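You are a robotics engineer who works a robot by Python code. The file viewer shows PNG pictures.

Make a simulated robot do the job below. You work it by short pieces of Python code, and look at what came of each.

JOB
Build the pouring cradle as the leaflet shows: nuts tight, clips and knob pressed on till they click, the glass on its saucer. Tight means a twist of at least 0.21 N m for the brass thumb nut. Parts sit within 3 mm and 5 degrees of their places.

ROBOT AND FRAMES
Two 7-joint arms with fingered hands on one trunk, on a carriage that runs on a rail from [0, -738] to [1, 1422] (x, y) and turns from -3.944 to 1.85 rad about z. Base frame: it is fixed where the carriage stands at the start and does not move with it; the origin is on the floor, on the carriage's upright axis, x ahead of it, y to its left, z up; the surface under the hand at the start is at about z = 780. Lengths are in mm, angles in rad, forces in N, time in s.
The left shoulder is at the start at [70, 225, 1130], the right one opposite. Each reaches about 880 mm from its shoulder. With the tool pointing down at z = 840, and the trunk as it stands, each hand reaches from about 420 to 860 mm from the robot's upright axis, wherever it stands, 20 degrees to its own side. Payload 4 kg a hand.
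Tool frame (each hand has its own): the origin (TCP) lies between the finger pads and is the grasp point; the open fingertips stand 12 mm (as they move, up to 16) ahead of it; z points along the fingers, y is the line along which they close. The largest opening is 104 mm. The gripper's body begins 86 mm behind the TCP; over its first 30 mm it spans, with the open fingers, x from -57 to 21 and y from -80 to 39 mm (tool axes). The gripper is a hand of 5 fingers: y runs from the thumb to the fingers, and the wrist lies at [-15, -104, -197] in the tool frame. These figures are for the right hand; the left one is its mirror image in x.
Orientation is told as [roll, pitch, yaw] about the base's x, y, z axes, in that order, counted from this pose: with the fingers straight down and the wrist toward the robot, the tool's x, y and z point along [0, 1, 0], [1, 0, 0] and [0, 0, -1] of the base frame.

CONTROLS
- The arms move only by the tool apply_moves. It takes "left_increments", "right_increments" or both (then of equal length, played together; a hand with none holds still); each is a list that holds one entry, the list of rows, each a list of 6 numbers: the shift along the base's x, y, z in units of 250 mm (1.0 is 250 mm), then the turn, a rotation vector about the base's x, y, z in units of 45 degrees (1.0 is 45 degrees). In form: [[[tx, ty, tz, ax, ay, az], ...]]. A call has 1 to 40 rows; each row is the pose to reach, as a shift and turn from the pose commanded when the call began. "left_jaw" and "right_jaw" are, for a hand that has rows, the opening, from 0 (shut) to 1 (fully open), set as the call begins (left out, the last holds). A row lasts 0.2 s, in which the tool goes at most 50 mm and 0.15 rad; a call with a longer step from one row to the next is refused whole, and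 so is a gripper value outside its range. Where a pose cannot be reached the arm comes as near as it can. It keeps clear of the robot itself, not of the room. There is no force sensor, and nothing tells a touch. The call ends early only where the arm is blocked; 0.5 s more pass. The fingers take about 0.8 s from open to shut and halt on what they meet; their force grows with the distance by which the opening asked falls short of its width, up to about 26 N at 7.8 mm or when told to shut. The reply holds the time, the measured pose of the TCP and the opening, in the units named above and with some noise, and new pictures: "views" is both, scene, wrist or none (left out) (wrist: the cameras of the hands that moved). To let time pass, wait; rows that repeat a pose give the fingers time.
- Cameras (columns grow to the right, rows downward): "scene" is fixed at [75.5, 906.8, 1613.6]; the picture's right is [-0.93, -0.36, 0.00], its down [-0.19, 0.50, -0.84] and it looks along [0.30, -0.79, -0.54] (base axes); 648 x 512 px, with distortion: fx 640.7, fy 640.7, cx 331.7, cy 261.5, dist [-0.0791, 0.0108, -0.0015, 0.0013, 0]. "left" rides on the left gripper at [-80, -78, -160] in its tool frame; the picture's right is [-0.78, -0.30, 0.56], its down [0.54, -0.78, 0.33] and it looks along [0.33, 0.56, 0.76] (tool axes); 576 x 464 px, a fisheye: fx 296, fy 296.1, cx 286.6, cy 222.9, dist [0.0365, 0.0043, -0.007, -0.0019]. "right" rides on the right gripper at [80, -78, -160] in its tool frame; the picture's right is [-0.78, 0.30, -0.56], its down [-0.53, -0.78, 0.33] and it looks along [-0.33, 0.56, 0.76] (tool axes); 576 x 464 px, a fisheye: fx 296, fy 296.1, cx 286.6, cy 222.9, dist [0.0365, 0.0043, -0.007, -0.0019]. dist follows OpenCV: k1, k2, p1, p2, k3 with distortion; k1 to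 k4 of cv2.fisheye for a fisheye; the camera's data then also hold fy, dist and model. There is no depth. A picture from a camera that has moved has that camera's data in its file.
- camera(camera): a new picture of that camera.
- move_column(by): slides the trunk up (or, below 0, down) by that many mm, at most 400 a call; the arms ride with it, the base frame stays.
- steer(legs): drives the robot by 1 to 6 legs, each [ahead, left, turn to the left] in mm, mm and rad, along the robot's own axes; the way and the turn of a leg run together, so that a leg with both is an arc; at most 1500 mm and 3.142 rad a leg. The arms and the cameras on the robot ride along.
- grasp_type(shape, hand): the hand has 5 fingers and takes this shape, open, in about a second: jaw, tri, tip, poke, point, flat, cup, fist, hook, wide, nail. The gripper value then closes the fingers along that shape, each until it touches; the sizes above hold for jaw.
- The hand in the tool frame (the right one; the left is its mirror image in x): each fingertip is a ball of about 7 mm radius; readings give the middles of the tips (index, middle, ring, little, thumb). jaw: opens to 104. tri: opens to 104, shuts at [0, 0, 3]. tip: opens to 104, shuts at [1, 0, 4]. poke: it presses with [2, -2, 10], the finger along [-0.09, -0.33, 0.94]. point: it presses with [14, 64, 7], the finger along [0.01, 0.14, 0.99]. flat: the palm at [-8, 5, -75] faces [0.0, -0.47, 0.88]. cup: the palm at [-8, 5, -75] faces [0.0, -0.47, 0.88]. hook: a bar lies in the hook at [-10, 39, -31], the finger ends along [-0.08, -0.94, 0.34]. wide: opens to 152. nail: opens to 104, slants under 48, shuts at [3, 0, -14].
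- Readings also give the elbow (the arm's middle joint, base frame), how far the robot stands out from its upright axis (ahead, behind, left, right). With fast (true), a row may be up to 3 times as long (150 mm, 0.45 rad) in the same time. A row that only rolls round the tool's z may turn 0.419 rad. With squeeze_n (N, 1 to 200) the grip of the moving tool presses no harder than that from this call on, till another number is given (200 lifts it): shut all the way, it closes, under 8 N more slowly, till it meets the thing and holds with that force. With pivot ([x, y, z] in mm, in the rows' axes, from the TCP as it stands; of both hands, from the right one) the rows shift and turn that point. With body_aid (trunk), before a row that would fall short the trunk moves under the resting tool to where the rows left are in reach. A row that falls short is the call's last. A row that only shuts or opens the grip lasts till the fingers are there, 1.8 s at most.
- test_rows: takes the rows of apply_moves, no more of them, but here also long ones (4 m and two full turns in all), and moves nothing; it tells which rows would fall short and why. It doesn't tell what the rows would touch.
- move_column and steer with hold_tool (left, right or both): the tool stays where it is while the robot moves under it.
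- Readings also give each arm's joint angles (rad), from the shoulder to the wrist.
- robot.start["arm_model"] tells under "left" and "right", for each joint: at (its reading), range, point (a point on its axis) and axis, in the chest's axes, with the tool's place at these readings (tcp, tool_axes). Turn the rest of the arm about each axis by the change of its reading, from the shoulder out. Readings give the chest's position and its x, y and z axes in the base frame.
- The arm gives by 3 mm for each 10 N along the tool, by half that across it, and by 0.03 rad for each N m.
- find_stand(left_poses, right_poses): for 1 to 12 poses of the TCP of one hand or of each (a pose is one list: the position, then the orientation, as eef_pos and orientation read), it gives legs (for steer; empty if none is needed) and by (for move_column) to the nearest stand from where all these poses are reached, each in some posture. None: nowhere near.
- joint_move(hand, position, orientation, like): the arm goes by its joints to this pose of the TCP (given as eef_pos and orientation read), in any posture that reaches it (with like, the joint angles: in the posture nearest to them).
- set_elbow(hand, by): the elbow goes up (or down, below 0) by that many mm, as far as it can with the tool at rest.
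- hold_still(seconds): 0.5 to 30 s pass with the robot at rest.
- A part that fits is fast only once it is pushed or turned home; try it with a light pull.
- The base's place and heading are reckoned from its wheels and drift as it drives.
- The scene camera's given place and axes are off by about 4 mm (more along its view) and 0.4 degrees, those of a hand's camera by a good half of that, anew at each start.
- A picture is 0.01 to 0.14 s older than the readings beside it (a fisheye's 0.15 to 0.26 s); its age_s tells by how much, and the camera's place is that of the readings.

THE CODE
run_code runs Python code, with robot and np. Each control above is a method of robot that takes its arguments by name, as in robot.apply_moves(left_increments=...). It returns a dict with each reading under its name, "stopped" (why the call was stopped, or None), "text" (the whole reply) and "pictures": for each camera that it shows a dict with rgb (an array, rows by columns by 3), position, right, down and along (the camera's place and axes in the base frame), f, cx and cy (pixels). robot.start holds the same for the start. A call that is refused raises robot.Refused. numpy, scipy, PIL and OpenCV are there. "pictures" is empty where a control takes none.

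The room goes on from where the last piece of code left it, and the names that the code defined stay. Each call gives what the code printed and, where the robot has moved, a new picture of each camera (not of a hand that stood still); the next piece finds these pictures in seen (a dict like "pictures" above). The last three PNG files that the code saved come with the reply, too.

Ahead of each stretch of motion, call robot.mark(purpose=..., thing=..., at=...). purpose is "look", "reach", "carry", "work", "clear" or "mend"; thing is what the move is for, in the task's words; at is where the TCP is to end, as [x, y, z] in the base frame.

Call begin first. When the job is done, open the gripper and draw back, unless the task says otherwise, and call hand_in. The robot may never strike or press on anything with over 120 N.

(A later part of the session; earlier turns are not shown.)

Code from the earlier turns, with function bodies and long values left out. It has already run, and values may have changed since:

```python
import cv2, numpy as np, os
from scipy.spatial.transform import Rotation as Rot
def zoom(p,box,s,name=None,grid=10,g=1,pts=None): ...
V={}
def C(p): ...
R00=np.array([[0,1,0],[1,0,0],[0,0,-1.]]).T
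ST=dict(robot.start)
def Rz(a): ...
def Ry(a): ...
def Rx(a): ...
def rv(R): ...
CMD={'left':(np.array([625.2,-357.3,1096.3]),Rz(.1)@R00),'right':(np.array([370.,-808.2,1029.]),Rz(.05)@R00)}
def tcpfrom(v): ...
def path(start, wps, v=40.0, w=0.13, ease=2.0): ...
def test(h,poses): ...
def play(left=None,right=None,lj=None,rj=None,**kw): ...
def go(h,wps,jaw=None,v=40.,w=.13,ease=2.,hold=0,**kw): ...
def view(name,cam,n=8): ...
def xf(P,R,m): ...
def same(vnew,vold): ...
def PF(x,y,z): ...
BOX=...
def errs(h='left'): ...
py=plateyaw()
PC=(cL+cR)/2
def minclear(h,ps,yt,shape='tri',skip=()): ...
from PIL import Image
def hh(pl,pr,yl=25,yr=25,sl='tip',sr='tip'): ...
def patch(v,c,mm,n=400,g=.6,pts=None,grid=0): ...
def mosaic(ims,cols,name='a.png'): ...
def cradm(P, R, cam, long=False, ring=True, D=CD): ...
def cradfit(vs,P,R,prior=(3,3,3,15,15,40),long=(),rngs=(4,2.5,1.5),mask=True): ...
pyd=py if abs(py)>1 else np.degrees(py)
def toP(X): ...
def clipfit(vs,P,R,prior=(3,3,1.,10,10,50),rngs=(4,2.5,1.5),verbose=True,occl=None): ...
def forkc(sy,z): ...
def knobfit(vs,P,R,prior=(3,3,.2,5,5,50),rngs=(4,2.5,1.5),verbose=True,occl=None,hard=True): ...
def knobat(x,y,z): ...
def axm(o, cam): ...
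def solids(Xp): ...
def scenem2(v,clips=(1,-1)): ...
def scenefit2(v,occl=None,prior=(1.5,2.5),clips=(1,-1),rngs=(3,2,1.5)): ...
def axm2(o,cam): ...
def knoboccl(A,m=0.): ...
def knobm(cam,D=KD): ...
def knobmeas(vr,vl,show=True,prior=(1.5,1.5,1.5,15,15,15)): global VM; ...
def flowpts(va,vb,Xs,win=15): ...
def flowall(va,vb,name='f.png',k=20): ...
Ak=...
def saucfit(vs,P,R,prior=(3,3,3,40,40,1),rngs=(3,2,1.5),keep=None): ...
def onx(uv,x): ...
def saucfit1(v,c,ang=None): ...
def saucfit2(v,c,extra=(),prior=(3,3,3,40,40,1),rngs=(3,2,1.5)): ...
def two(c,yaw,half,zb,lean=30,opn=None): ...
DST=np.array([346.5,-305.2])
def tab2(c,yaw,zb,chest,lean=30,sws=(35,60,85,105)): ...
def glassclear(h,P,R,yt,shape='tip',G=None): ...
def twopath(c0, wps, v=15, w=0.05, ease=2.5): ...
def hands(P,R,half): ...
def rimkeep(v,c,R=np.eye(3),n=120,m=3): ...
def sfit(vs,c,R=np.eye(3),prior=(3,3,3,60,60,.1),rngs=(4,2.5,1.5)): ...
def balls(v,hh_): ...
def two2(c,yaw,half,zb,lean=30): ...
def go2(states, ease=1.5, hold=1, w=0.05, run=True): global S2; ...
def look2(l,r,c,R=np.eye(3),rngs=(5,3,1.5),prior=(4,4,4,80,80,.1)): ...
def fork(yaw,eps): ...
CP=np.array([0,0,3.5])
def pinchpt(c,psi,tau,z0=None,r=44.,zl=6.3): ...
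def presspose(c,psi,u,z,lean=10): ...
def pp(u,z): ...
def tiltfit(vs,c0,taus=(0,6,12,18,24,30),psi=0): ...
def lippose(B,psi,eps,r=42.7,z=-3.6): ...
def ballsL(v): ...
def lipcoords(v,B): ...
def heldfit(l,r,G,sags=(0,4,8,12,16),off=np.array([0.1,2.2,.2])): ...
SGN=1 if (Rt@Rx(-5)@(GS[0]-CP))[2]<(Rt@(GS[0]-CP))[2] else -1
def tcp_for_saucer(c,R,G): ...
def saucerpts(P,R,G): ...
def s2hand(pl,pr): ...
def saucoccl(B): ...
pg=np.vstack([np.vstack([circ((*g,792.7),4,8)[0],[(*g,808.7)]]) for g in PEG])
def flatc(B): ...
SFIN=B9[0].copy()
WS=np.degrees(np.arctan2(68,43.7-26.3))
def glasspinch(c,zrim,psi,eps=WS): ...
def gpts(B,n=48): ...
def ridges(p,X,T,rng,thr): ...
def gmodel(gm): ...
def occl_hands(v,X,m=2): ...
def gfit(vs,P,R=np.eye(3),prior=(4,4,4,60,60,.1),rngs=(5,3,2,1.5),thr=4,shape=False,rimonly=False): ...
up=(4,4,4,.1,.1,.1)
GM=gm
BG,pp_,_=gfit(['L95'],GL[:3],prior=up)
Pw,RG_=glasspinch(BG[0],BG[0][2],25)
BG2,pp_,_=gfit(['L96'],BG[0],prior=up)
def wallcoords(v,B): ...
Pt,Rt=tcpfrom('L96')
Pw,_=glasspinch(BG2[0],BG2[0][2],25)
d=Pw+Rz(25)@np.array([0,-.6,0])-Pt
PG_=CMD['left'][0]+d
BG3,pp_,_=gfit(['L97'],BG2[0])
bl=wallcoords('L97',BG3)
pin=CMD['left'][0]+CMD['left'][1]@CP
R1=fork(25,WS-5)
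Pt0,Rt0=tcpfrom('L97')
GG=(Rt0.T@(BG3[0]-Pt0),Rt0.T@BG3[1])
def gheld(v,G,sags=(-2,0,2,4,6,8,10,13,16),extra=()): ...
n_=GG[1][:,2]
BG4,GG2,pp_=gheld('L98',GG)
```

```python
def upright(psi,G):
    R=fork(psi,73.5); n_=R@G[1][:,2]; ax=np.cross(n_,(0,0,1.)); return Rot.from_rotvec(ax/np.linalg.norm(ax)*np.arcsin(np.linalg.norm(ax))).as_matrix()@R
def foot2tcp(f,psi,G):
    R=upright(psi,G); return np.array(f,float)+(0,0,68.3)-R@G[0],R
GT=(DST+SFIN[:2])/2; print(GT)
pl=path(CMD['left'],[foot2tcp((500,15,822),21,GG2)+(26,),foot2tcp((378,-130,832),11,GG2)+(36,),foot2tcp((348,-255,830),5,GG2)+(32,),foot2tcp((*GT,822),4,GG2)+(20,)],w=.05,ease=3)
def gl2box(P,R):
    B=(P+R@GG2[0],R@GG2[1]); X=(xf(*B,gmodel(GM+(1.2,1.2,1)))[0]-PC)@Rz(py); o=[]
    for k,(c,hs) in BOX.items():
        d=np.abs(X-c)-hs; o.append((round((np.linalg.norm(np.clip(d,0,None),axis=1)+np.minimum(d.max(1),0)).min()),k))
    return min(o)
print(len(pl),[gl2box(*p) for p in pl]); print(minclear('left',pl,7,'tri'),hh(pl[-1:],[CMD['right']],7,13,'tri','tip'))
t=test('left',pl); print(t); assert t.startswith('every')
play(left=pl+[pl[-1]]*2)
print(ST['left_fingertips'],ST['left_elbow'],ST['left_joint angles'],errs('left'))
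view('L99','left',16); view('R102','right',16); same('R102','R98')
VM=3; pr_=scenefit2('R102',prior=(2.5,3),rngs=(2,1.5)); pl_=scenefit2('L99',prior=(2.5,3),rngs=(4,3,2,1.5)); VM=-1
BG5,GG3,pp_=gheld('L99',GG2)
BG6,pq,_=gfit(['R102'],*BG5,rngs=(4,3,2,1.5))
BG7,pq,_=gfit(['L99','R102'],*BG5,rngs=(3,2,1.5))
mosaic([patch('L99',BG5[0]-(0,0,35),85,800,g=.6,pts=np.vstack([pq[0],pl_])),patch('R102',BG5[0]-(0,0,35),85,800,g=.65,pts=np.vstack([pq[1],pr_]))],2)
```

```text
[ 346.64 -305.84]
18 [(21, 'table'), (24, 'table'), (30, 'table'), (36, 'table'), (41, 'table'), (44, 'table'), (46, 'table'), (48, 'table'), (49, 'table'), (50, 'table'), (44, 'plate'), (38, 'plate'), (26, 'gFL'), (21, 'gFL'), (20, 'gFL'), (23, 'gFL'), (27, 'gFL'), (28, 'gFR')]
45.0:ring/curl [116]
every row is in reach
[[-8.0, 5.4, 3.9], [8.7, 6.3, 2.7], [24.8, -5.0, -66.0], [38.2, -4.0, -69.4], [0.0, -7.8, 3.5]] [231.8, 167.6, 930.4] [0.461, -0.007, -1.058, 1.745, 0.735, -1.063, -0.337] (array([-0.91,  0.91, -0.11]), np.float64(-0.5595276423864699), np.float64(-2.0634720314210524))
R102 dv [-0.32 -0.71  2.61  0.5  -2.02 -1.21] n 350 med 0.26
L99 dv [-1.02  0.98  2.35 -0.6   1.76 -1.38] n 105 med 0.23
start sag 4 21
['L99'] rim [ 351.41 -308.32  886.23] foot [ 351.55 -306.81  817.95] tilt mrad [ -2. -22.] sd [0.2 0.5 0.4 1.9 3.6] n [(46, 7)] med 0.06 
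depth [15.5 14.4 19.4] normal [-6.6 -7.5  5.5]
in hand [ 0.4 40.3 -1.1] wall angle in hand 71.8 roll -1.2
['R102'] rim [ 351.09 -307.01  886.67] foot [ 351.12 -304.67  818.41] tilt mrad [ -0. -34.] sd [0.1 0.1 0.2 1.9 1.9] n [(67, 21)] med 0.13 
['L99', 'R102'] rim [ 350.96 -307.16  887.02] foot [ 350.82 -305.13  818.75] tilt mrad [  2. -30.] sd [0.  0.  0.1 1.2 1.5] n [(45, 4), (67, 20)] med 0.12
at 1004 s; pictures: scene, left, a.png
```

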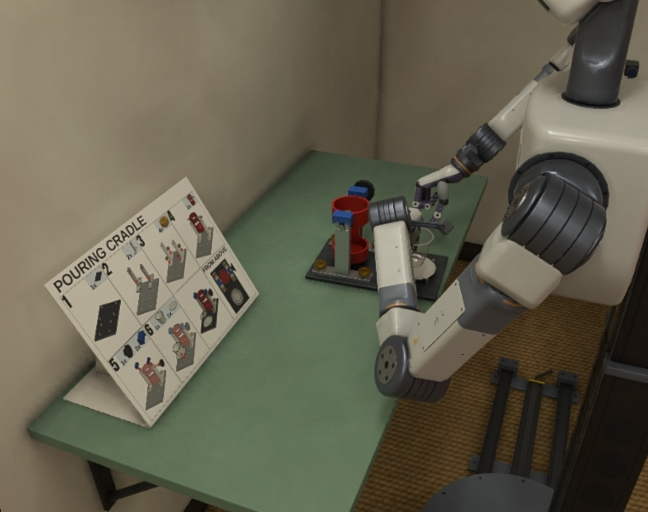

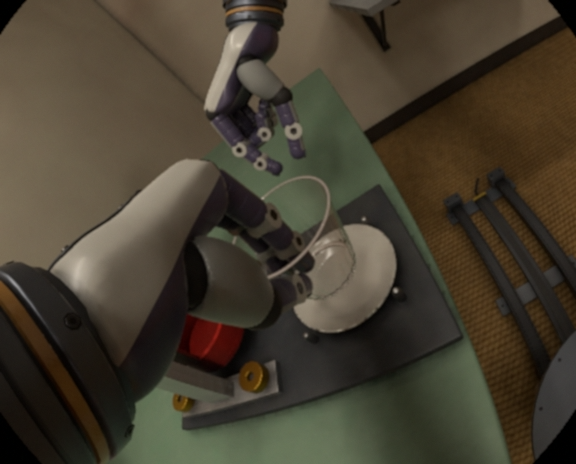

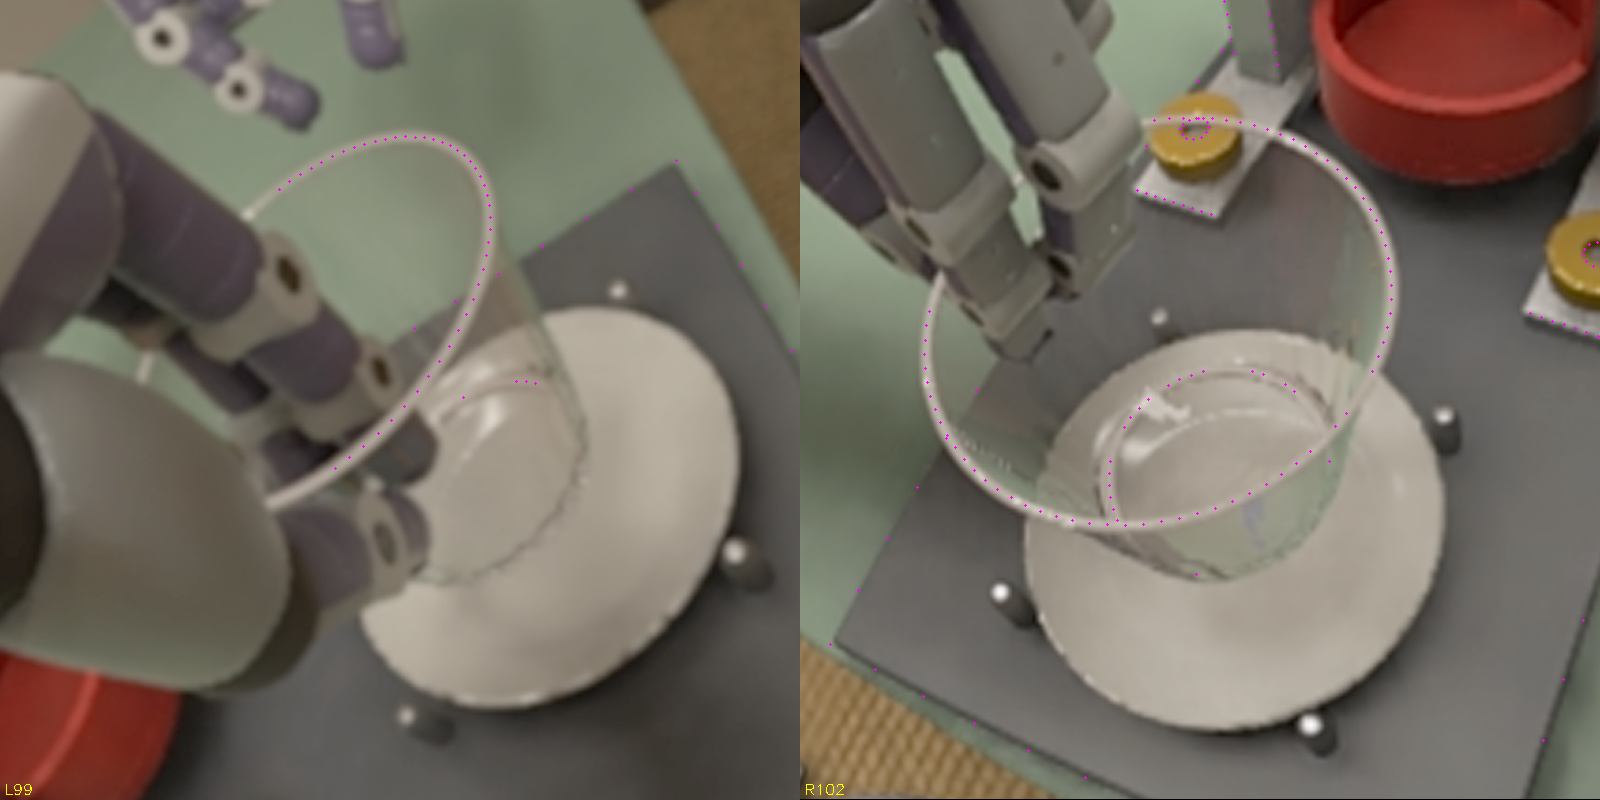

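```python
Bq,_=sfit(['L99','R102'],SFIN,prior=(2,2,2,1,1,.1),rngs=(2,1.5)); print(Bq[0][:2]-DST)
def correct(B,foot,k=1.):
    P0,R0=CMD['left']; n_=B[1][:,2]; f=B[0]-n_*68.3; ax=np.cross(n_,(0,0,1.)); Q=Rot.from_rotvec(ax*k).as_matrix()
    return np.array(foot,float)+Q@(P0-f),Q@R0
Pa,Ra=correct(BG7,(*GT,810)); Pb=Pa-(0,0,11)
go('left',[(Pa,Ra,4),(Pb,Ra,4)],w=.03,ease=1.5,hold=1)
print(ST['left_fingertips'],errs('left'))
view('L100','left',12); view('R103','right',12); same('R103','R102')
VM=3; pr_=scenefit2('R103',prior=(2.5,3),rngs=(2,1.5)); V['L100']['dv']=V['L99']['dv']; pl_=scenefit2('L100',prior=(2.5,3),rngs=(3,2,1.5)); VM=-1
c0=np.array([*GT,799+68.3])
gfit(['R103'],c0,rngs=(4,3,2,1.5)); gfit(['L99'],*BG7,rngs=(2,1.5),rimonly=True); gfit(['L100'],c0,rngs=(4,3,2,1.5)); gfit(['L100','R103'],c0,rngs=(4,3,2,1.5),rimonly=True)
BG8,pq,_=gfit(['L100','R103'],c0,rngs=(4,3,2,1.5))
mosaic([patch('L100',BG8[0]-(0,0,35),75,800,g=.6,pts=pq[0]),patch('R103',BG8[0]-(0,0,35),75,800,g=.65,pts=pq[1])],2)
```

```text
fit [-0.13 -0.22  0.61 -0.83  0.21 -0.  ] sd [0.06 0.05 0.09 0.9  0.94 0.1 ] n 217 med 0.15
['L99', 'R102'] centre [ 346.66 -306.7   804.61] normal mrad [0. 1.]
[ 0.16 -1.5 ]
[[-10.4, 3.8, 3.6], [10.6, 4.7, 2.8], [24.8, -5.0, -66.0], [38.2, -4.0, -69.4], [0.0, -9.0, 2.5]] (array([-0.88,  0.76, -2.13]), np.float64(-0.8683728565029013), np.float64(-2.498626797620007))
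R103 dv [-0.11 -1.03  2.42 -0.27 -2.94 -1.79] n 343 med 0.26
L100 dv [-1.25  0.8   0.77  0.72 -2.01 -1.58] n 144 med 0.30
['R103'] rim [ 346.63 -304.73  866.57] foot [ 346.4  -304.57  798.27] tilt mrad [ 3. -2.] sd [0.1 0.1 0.2 1.7 1.6] n [(63, 32)] med 0.09 
['L99'] rim [ 351.14 -307.42  886.86] foot [ 351.1  -305.67  818.58] tilt mrad [  1. -26.] sd [0.6 2.1 1.6 7.8 5.7] n [(45, 0)] med 0.03 
['L100'] rim [ 346.5  -303.99  867.53] foot [ 346.24 -304.32  799.23] tilt mrad [4. 5.] sd [0.1 0.3 0.3 1.7 2.9] n [(39, 18)] med 0.07 
['L100', 'R103'] rim [ 346.57 -304.91  866.81] foot [ 346.12 -305.24  798.52] tilt mrad [7. 5.] sd [0.  0.1 0.1 1.8 2.4] n [(40, 0), (64, 0)] med 0.10 
['L100', 'R103'] rim [ 346.56 -304.82  866.89] foot [ 346.26 -304.87  798.59] tilt mrad [4. 1.] sd [0.  0.1 0.1 1.2 1.3] n [(39, 18), (62, 32)] med 0.15
at 1005 s; pictures: scene, left, a.png
```

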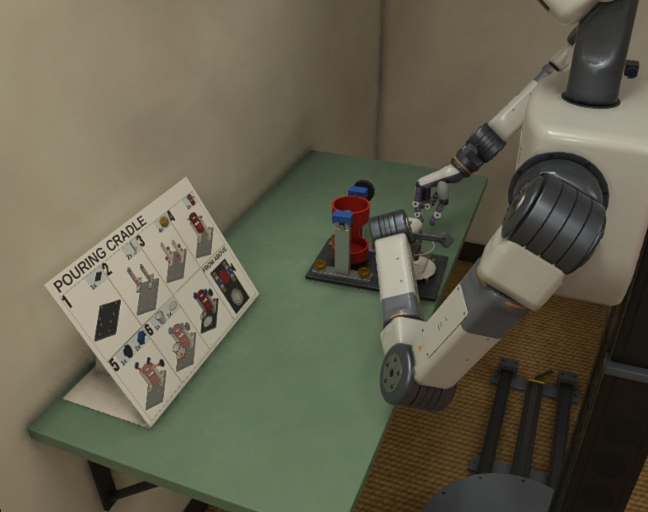

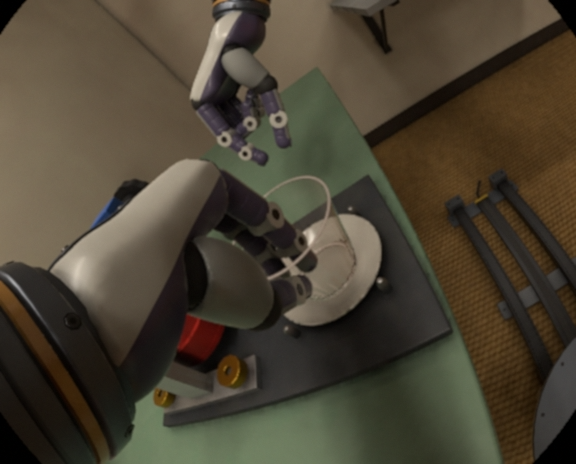

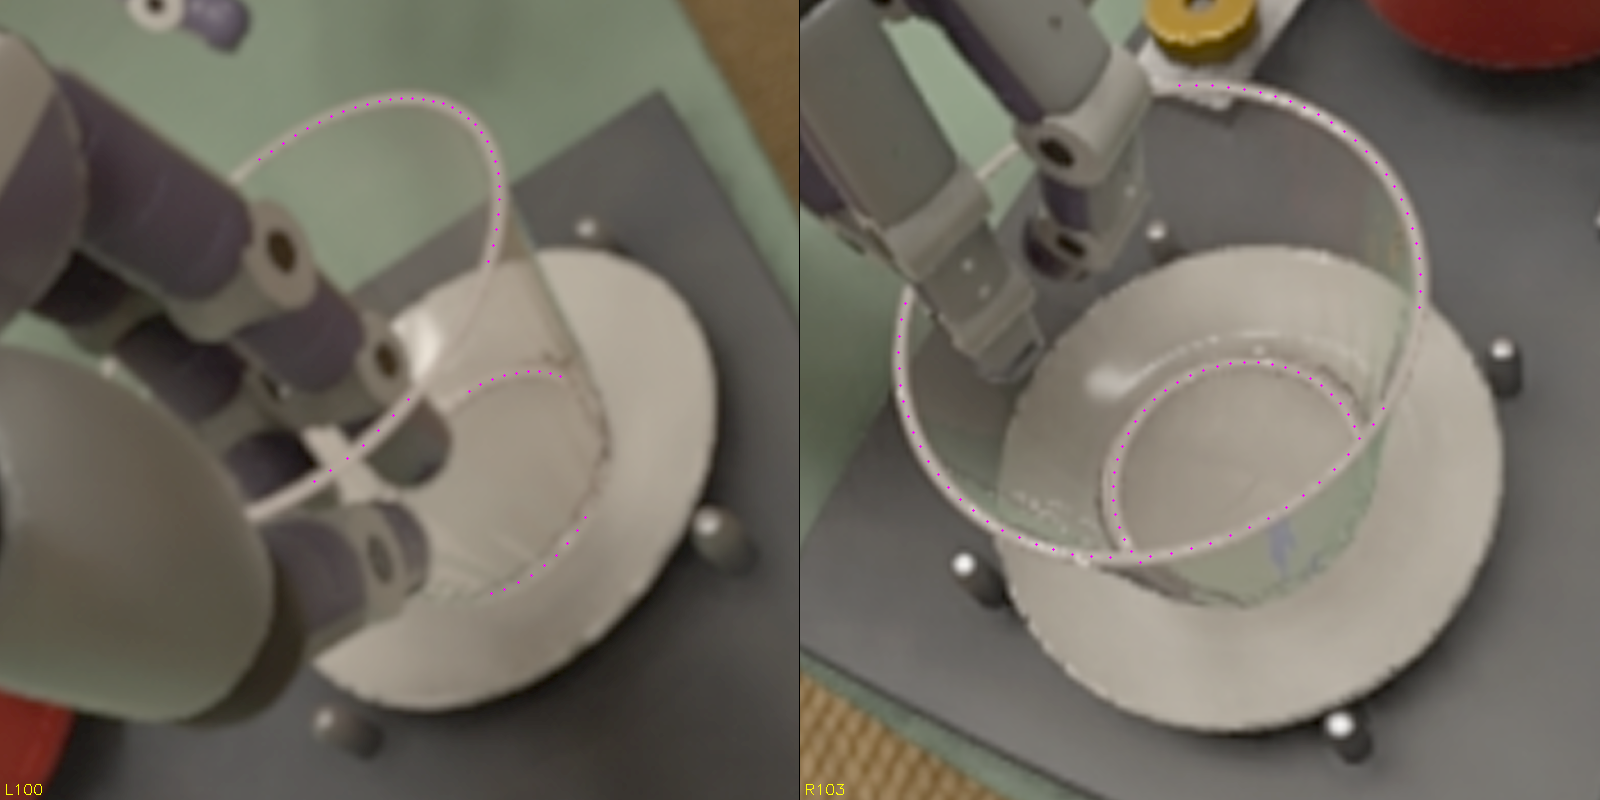

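```python
P0,R0=CMD['left']; dxy=np.r_[(DST+Bq[0][:2])/2-(346.4,-304.85),0]; print(dxy)
go('left',[(P0+dxy+(0,0,-.5),R0,1.5),(P0+dxy+(0,0,-3.4),R0,1.5)],ease=1,hold=1)
print(ST['left_fingertips'],errs('left'))
view('L101','left',12); view('R104','right',12); same('R104','R103')
VM=3; pr_=scenefit2('R104',prior=(2.5,3),rngs=(2,1.5)); V['L101']['dv']=V['L100']['dv']; pl_=scenefit2('L101',prior=(2.5,3),rngs=(3,2,1.5)); VM=-1
c0=np.array([*GT,796+68.3]); gfit(['R104'],c0,rngs=(4,3,2,1.5))
BG9,pq,_=gfit(['L101','R104'],c0,rngs=(4,3,2,1.5))
mosaic([patch('L101',BG9[0]-(0,0,35),75,800,g=.6,pts=pq[0]),patch('R104',BG9[0]-(0,0,35),75,800,g=.65,pts=pq[1])],2)
```

```text
[ 0.18 -1.1   0.  ]
[[-9.4, 4.4, 3.7], [6.6, 4.3, 1.8], [24.8, -5.0, -66.0], [38.2, -4.0, -69.4], [0.6, -8.2, 2.2]] (array([-1.39,  0.8 ,  0.65]), np.float64(-0.8687076769702662), np.float64(-1.2957895935375205))
R104 dv [-0.1  -1.21  2.19 -0.67 -3.39 -1.96] n 343 med 0.26
L101 dv [-0.26  0.81  1.53  1.94 -2.62 -0.38] n 140 med 0.30
['R104'] rim [ 345.02 -306.66  865.21] foot [ 345.18 -306.89  796.91] tilt mrad [-2.  3.] sd [0.1 0.1 0.2 1.6 1.7] n [(65, 33)] med 0.12 
['L101', 'R104'] rim [ 344.84 -306.85  865.77] foot [ 344.89 -307.4   797.48] tilt mrad [-1.  8.] sd [0.  0.1 0.1 1.3 1.3] n [(39, 17), (66, 32)] med 0.17
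at 1007 s; pictures: scene, a.png
```

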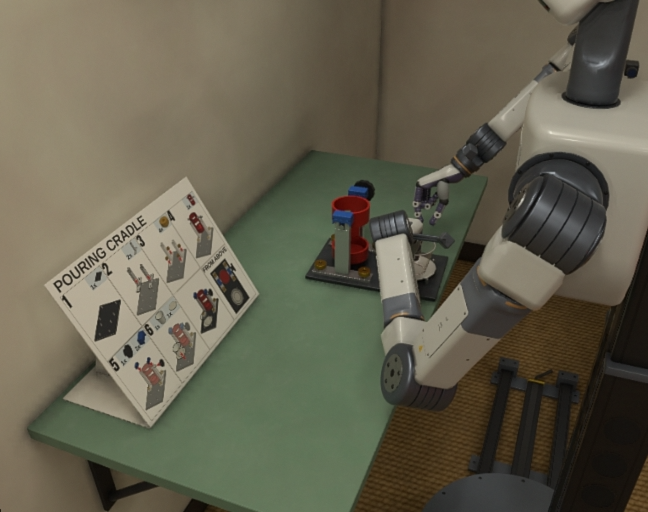

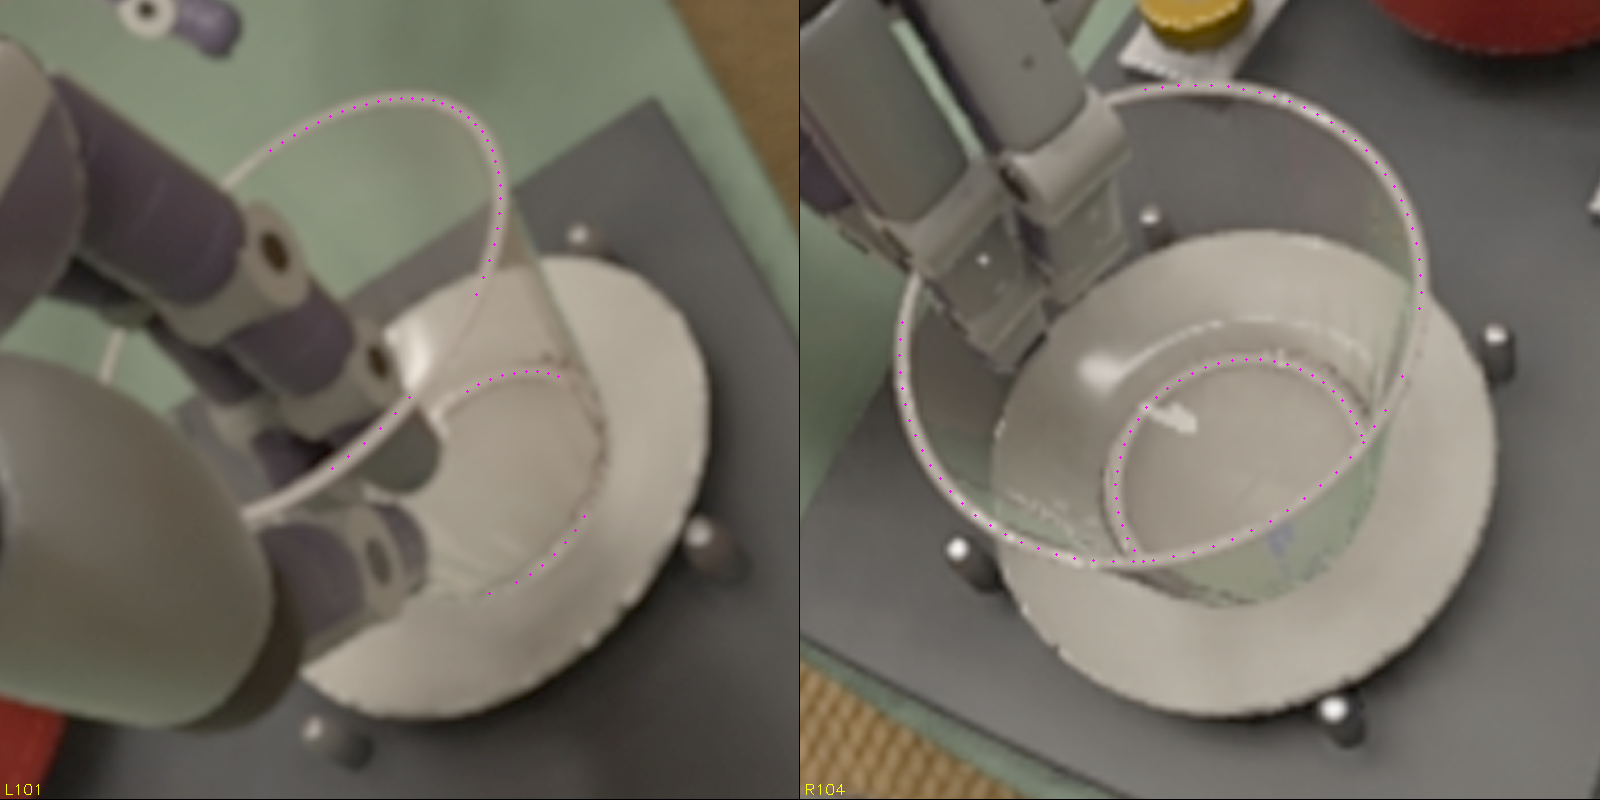

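```python
P0,R0=CMD['left']; dxy=np.r_[(DST+Bq[0][:2])/2-(344.95,-307.0),0]; print(dxy)
go('left',[(P0+dxy*.3+(0,0,2.2),R0,2.2),(P0+dxy+(0,0,2.0),R0,1.2)],ease=1,hold=1)
print(ST['left_fingertips'],errs('left'))
view('L102','left',12); view('R105','right',12); same('R105','R104')
VM=3; pr_=scenefit2('R105',prior=(2.5,3),rngs=(2,1.5)); V['L102']['dv']=V['L101']['dv']; pl_=scenefit2('L102',prior=(2.5,3),rngs=(3,2,1.5)); VM=-1
c0=np.array([*GT,797.3+68.3]); gfit(['R105'],c0,rngs=(4,3,2,1.5))
BG10,pq,_=gfit(['L102','R105'],c0,rngs=(4,3,2,1.5)); bl=wallcoords('L102',BG10)
Bq,_=sfit(['L102','R105'],SFIN,prior=(2,2,2,1,1,.1),rngs=(2,1.5)); print('saucer',Bq[0][:2]-DST,'glass',BG10[0][:2]-DST)
```

```text
[1.63 1.05 0.  ]
[[-9.4, 4.4, 3.7], [6.6, 4.3, 1.8], [24.8, -5.0, -66.0], [38.2, -4.0, -69.4], [0.2, -9.5, 2.0]] (array([-1.59,  0.51, -1.52]), np.float64(-1.4951507478626425), np.float64(-1.2662504685059242))
R105 dv [ 0.   -1.08  2.41 -0.06 -3.5  -1.51] n 343 med 0.25
L102 dv [-0.23  0.99  1.01  1.26 -2.63 -0.21] n 143 med 0.28
['R105'] rim [ 346.73 -305.44  865.5 ] foot [ 346.9  -306.47  797.21] tilt mrad [-3. 15.] sd [0.1 0.1 0.2 1.7 1.7] n [(63, 29)] med 0.12 
['L102', 'R105'] rim [ 346.54 -305.65  866.12] foot [ 346.58 -306.89  797.83] tilt mrad [-1. 18.] sd [0.  0.1 0.1 1.2 1.4] n [(39, 19), (63, 28)] med 0.17 
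depth [17.  15.5 19.7] normal [-6.6 -6.8  6.2]
fit [-0.24 -0.44  1.03 -0.98  0.68 -0.  ] sd [0.06 0.06 0.1  0.93 0.95 0.1 ] n 187 med 0.20
['L102', 'R105'] centre [ 346.55 -306.92  805.03] normal mrad [1. 1.]
saucer [ 0.05 -1.72] glass [ 0.04 -0.45]
at 1008 s; pictures: scene
```

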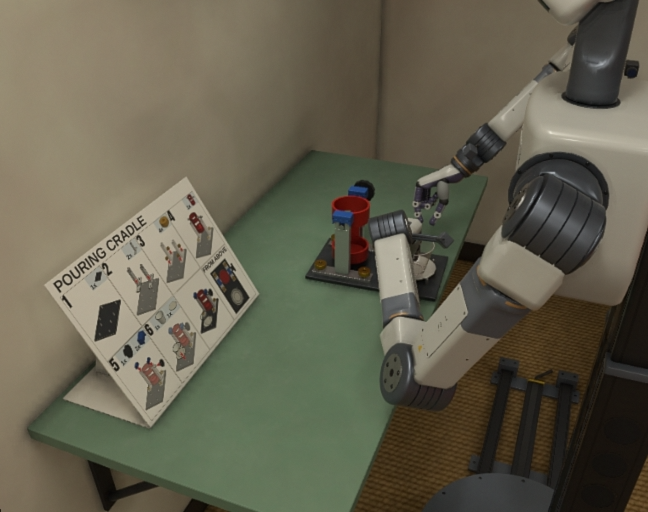

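```python
P0,R0=CMD['left']
robot.mark(purpose='clear',thing='glass',at=list(P0-R0[:,2]*50))
play(left=[CMD['left']],lj=22/102)
print(ST['left_fingertips'])
go('left',[(P0-R0[:,2]*25,R0,8),(P0-R0[:,2]*55+(0,8,0),R0,16)],ease=2,hold=1)
view('L103','left',16); view('R106','right',16); same('R106','R105')
VM=3; pr_=scenefit2('R106',prior=(2.5,3),rngs=(2,1.5)); V['L103']['dv']=V['L102']['dv']; pl_=scenefit2('L103',prior=(2.5,3),rngs=(3,2,1.5)); VM=-1
gfit(['R106'],c0,rngs=(4,3,2,1.5)); gfit(['L103'],c0,rngs=(4,3,2,1.5))
BG11,pq,_=gfit(['L103','R106'],c0,rngs=(4,3,2,1.5))
Bq,ps_=sfit(['L103','R106'],SFIN,prior=(2,2,2,30,30,.1),rngs=(2,1.5)); print('saucer',Bq[0][:2]-DST,'glass',BG11[0][:2]-DST)
mosaic([patch('L103',BG11[0]-(0,0,35),80,800,g=.6,pts=np.vstack([pq[0],pg])),patch('R106',BG11[0]-(0,0,35),80,800,g=.65,pts=np.vstack([pq[1],pg]))],2)
```

```text
[[-9.4, 18.4, 3.3], [8.2, 18.4, 3.7], [25.6, -7.1, -57.9], [36.4, -7.8, -62.8], [0.1, -19.8, 3.2]]
R106 dv [-0.13 -0.9   2.41  0.24 -2.92 -1.38] n 360 med 0.25
L103 dv [-0.39  0.97  2.69  0.49  1.25 -1.45] n 124 med 0.22
['R106'] rim [ 346.42 -305.83  864.69] foot [ 346.4  -305.48  796.4 ] tilt mrad [ 0. -5.] sd [0.1 0.1 0.2 1.9 1.7] n [(76, 31)] med 0.11 
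['L103'] rim [ 346.64 -306.56  864.92] foot [ 346.27 -306.44  796.62] tilt mrad [ 5. -2.] sd [0.1 0.3 0.3 2.2 2.2] n [(56, 24)] med 0.11 
['L103', 'R106'] rim [ 346.31 -306.14  865.21] foot [ 346.06 -305.85  796.91] tilt mrad [ 4. -4.] sd [0.1 0.1 0.1 1.3 1.3] n [(56, 25), (77, 30)] med 0.17 
fit [-0.14 -0.43  0.72 -8.16  2.85 -0.  ] sd [0.06 0.06 0.09 2.   2.68 0.1 ] n 221 med 0.14
['L103', 'R106'] centre [ 346.64 -306.91  804.72] normal mrad [3. 8.]
saucer [ 0.14 -1.71] glass [-0.19 -0.94]
at 1011 s; pictures: scene, left, a.png
```

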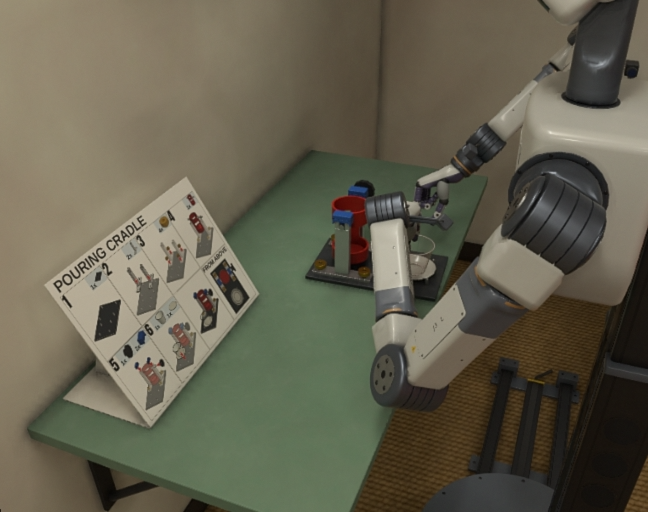

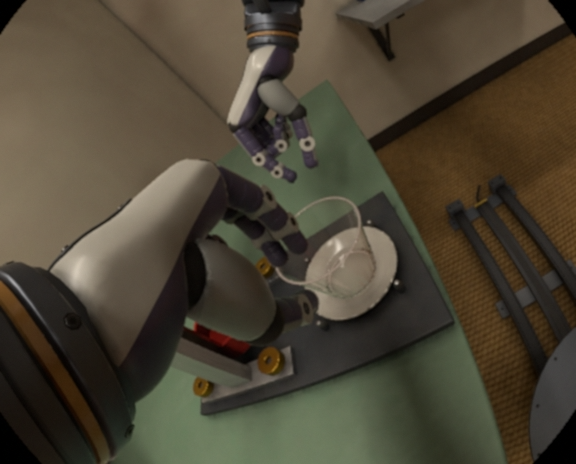

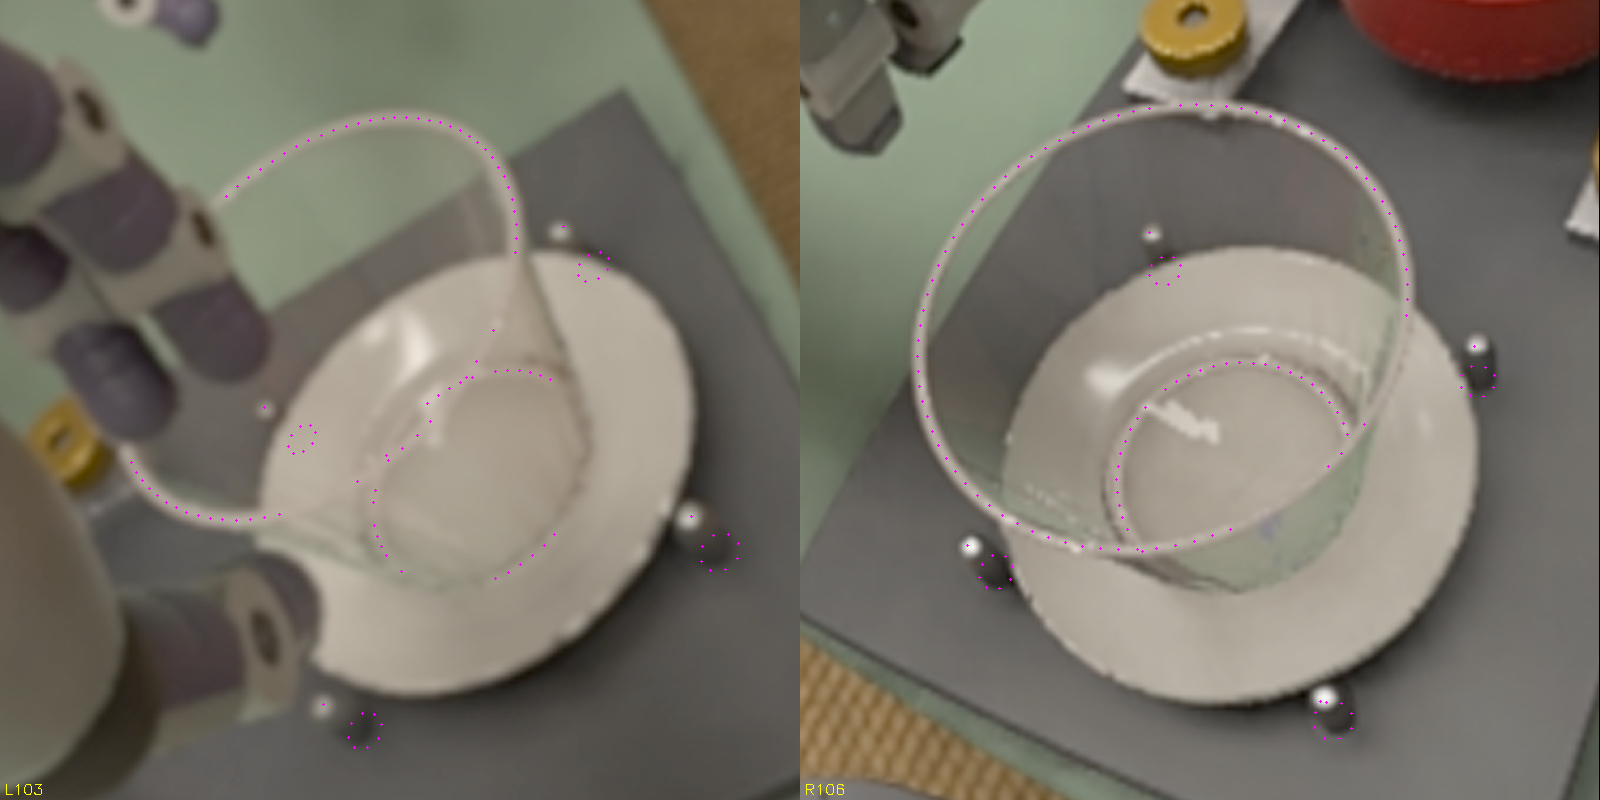

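```python
cand=[k for k in globals() if k.startswith(('CR','KC','Ac')) ]; print(cand)
Ak2,pk=knobfit(['R106'],Ak[0],Ak[1],prior=(1.5,2,1.5,15,15,15),rngs=(3,2,1.2)); print('knob',toP(Ak2[0]),Ak2[1][:,2]@Rz(pyd))
PL_=np.array([400.,-20,980]); PR_=np.array([345,-560,985.])
pl=path(CMD['left'],[(CMD['left'][0]+(0,45,35),CMD['left'][1],25),(PL_,fork(10,76),42)],ease=2)
pr=path(CMD['right'],[(CMD['right'][0]+(0,-50,35),CMD['right'][1],22),(PR_,Rz(8)@R00@Ry(30),30)],ease=2)
print(len(pl),len(pr),test('left',pl),test('right',pr)); print(minclear('left',pl,58,'tri'),minclear('right',pr,58,'tip'))
G_=np.r_[BG11[0],43.7]; print([glassclear('left',*p,58,'tri',G_)[0] for p in pl],[glassclear('right',*p,58,'tip',G_)[0] for p in pr])
Image.fromarray(zoom(C('R106'),(60,0,370,220),5,g=.65,grid=0,pts=pk[0])).save('a.png')
```

```text
['Ac', 'CR2', 'KC']
fit [ -0.25  -1.75  -0.37 -30.15   0.28  12.48] sd [ 0.84  0.07  0.5   3.47 14.69  3.94] n 94 med 0.25
knob [   0.39 -118.9   922.36] [ 0.01 -1.   -0.01]
9 9 every row is in reach every row is in reach
50.4:ring/curl 65.0:knob/idx
[np.float64(58.0), np.float64(64.3), np.float64(76.5), np.float64(92.6), np.float64(117.0), np.float64(148.4), np.float64(183.5), np.float64(210.3), np.float64(220.6)] [np.float64(75.2), np.float64(87.7), np.float64(106.1), np.float64(126.8), np.float64(150.4), np.float64(175.8), np.float64(201.9), np.float64(221.1), np.float64(228.3)]
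at 1011 s; pictures: scene, a.png
```

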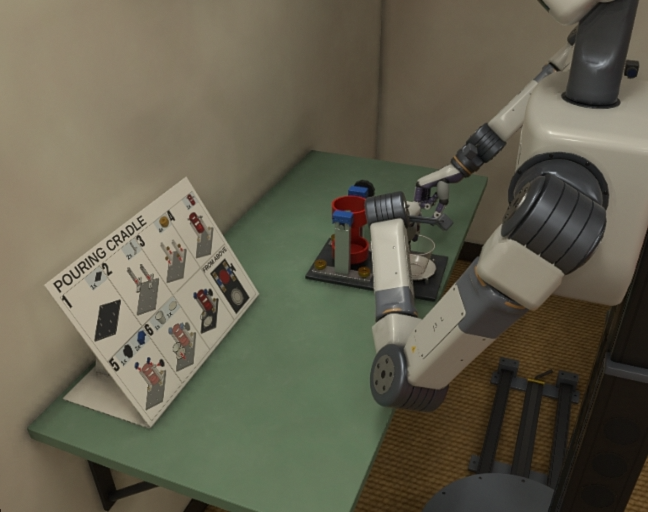

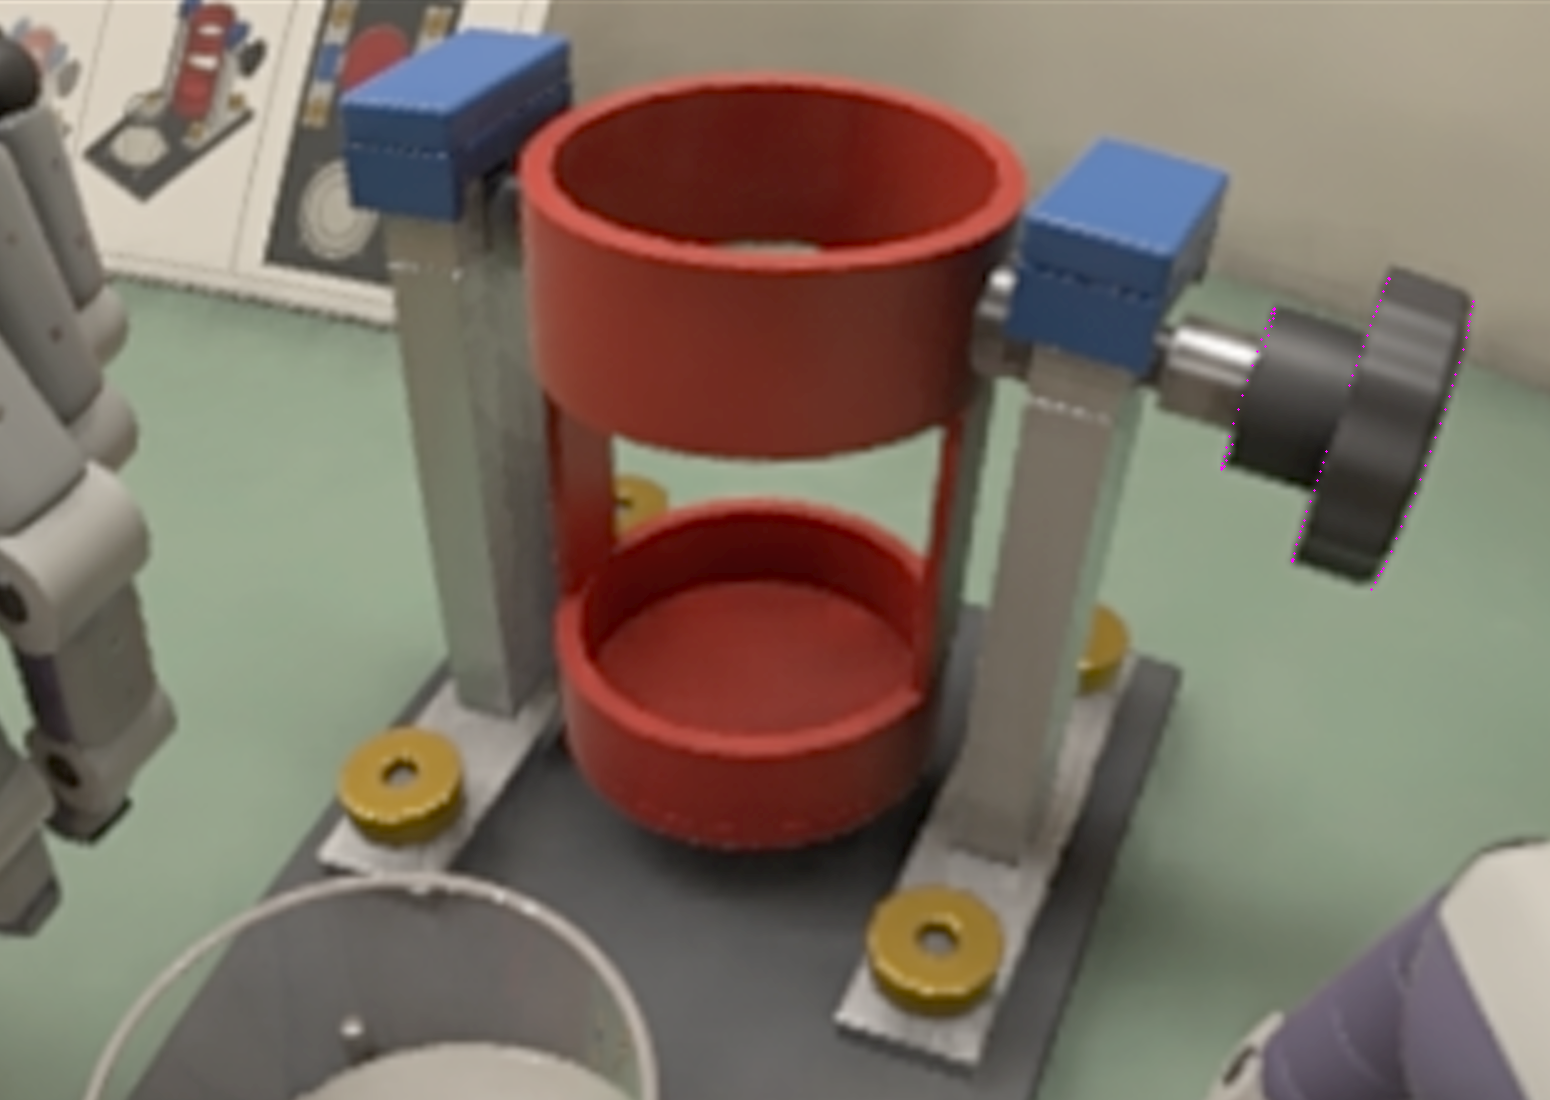

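```python
robot.mark(purpose='clear',thing='pouring cradle',at=list(PL_))
play(left=pl+[pl[-1]],right=pr+[pr[-1]],lj=.8,rj=.8)
view('L104','left',16); view('R107','right',16); view('S17','scene',16)
VM=3; pr_=scenefit2('R107',prior=(2.5,3),rngs=(4,3,2,1.5)); pl_=scenefit2('L104',prior=(2.5,3),rngs=(4,3,2,1.5)); VM=-1
Rc0=Rz(pyd); Pc0=PF(0,0,923.4)
for vs in (['R106'],['R106','L104'],['R106','L104','R107']):
    Bc=cradfit(vs,Pc0,Rc0,prior=(2,2,2,40,40,20),mask=False); print(vs,'cradle',toP(Bc[0]).round(1),'turn deg',np.degrees(rv(Bc[1]@Rc0.T)@Rz(pyd)).round(1))
for sy in (1,-1):
    Ac_,_=clipfit(['R106','L104'],forkc(sy,951.8),Rz(pyd),prior=(2,2,2,20,20,30),verbose=False); print('clip',sy,toP(Ac_[0]).round(1))
BG12,pq,_=gfit(['L104','R107'],BG11[0],rngs=(3,2,1.5)); Bq,_=sfit(['L104','R107'],SFIN,prior=(2,2,2,30,30,.1),rngs=(2,1.5)); print('saucer',Bq[0][:2]-DST,'glass',BG12[0][:2]-DST)
cm=cradm(*Bc,C('L104')['position'])[0]
mosaic([patch('L104',PF(-70,0,860),170,780,g=.6,pts=cm),patch('R107',PF(-70,0,860),170,780,g=.65),patch('S17',PF(-70,0,860),190,780,g=.8),zoom(C('S17'),(20,150,380,510),780/360,g=.8,grid=0)[:780,:780]],2)
```

```text
R107 dv [-1.21 -1.35  0.68  1.61 -0.1  -3.03] n 370 med 0.17
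L104 dv [-1.1  -0.7   2.05 -1.29  1.44 -0.98] n 256 med 0.31
fit [ -0.42  -0.73  -0.19   0.87   3.73 -30.27] sd [0.55 0.28 0.25 2.43 2.54 8.71] n 113 med 0.17 out 21
['R106'] cradle [ -0.5  -0.7 923.2] turn deg [ 0.1  0.2 -1.7]
fit [ -0.59  -0.86  -0.07   0.17   4.24 -51.82] sd [0.19 0.12 0.09 2.2  1.96 5.28] n 232 med 0.31 out 60
['R106', 'L104'] cradle [ -0.6  -0.8 923.3] turn deg [ 0.   0.2 -3. ]
fit [ -0.47  -0.78  -0.08   1.11   3.17 -24.59] sd [0.15 0.11 0.08 2.01 1.8  5.7 ] n 345 med 0.27 out 89
['R106', 'L104', 'R107'] cradle [ -0.5  -0.8 923.3] turn deg [ 0.1  0.2 -1.4]
clip 1 [ -0.8  62.8 951.7]
clip -1 [  0.6 -61.5 951.7]
['L104', 'R107'] rim [ 345.95 -305.93  866.04] foot [ 345.45 -305.91  797.74] tilt mrad [ 7. -0.] sd [0.1 0.2 0.1 3.5 3.6] n [(73, 0), (67, 0)] med 0.16 
fit [ -0.41  -0.58   1.57 -13.81  -0.71  -0.  ] sd [0.09 0.1  0.1  2.37 3.56 0.1 ] n 240 med 0.13
['L104', 'R107'] centre [ 346.38 -307.06  805.57] normal mrad [-1. 14.]
saucer [-0.12 -1.86] glass [-0.55 -0.73]
at 1013 s; pictures: scene, right, left, a.png
```

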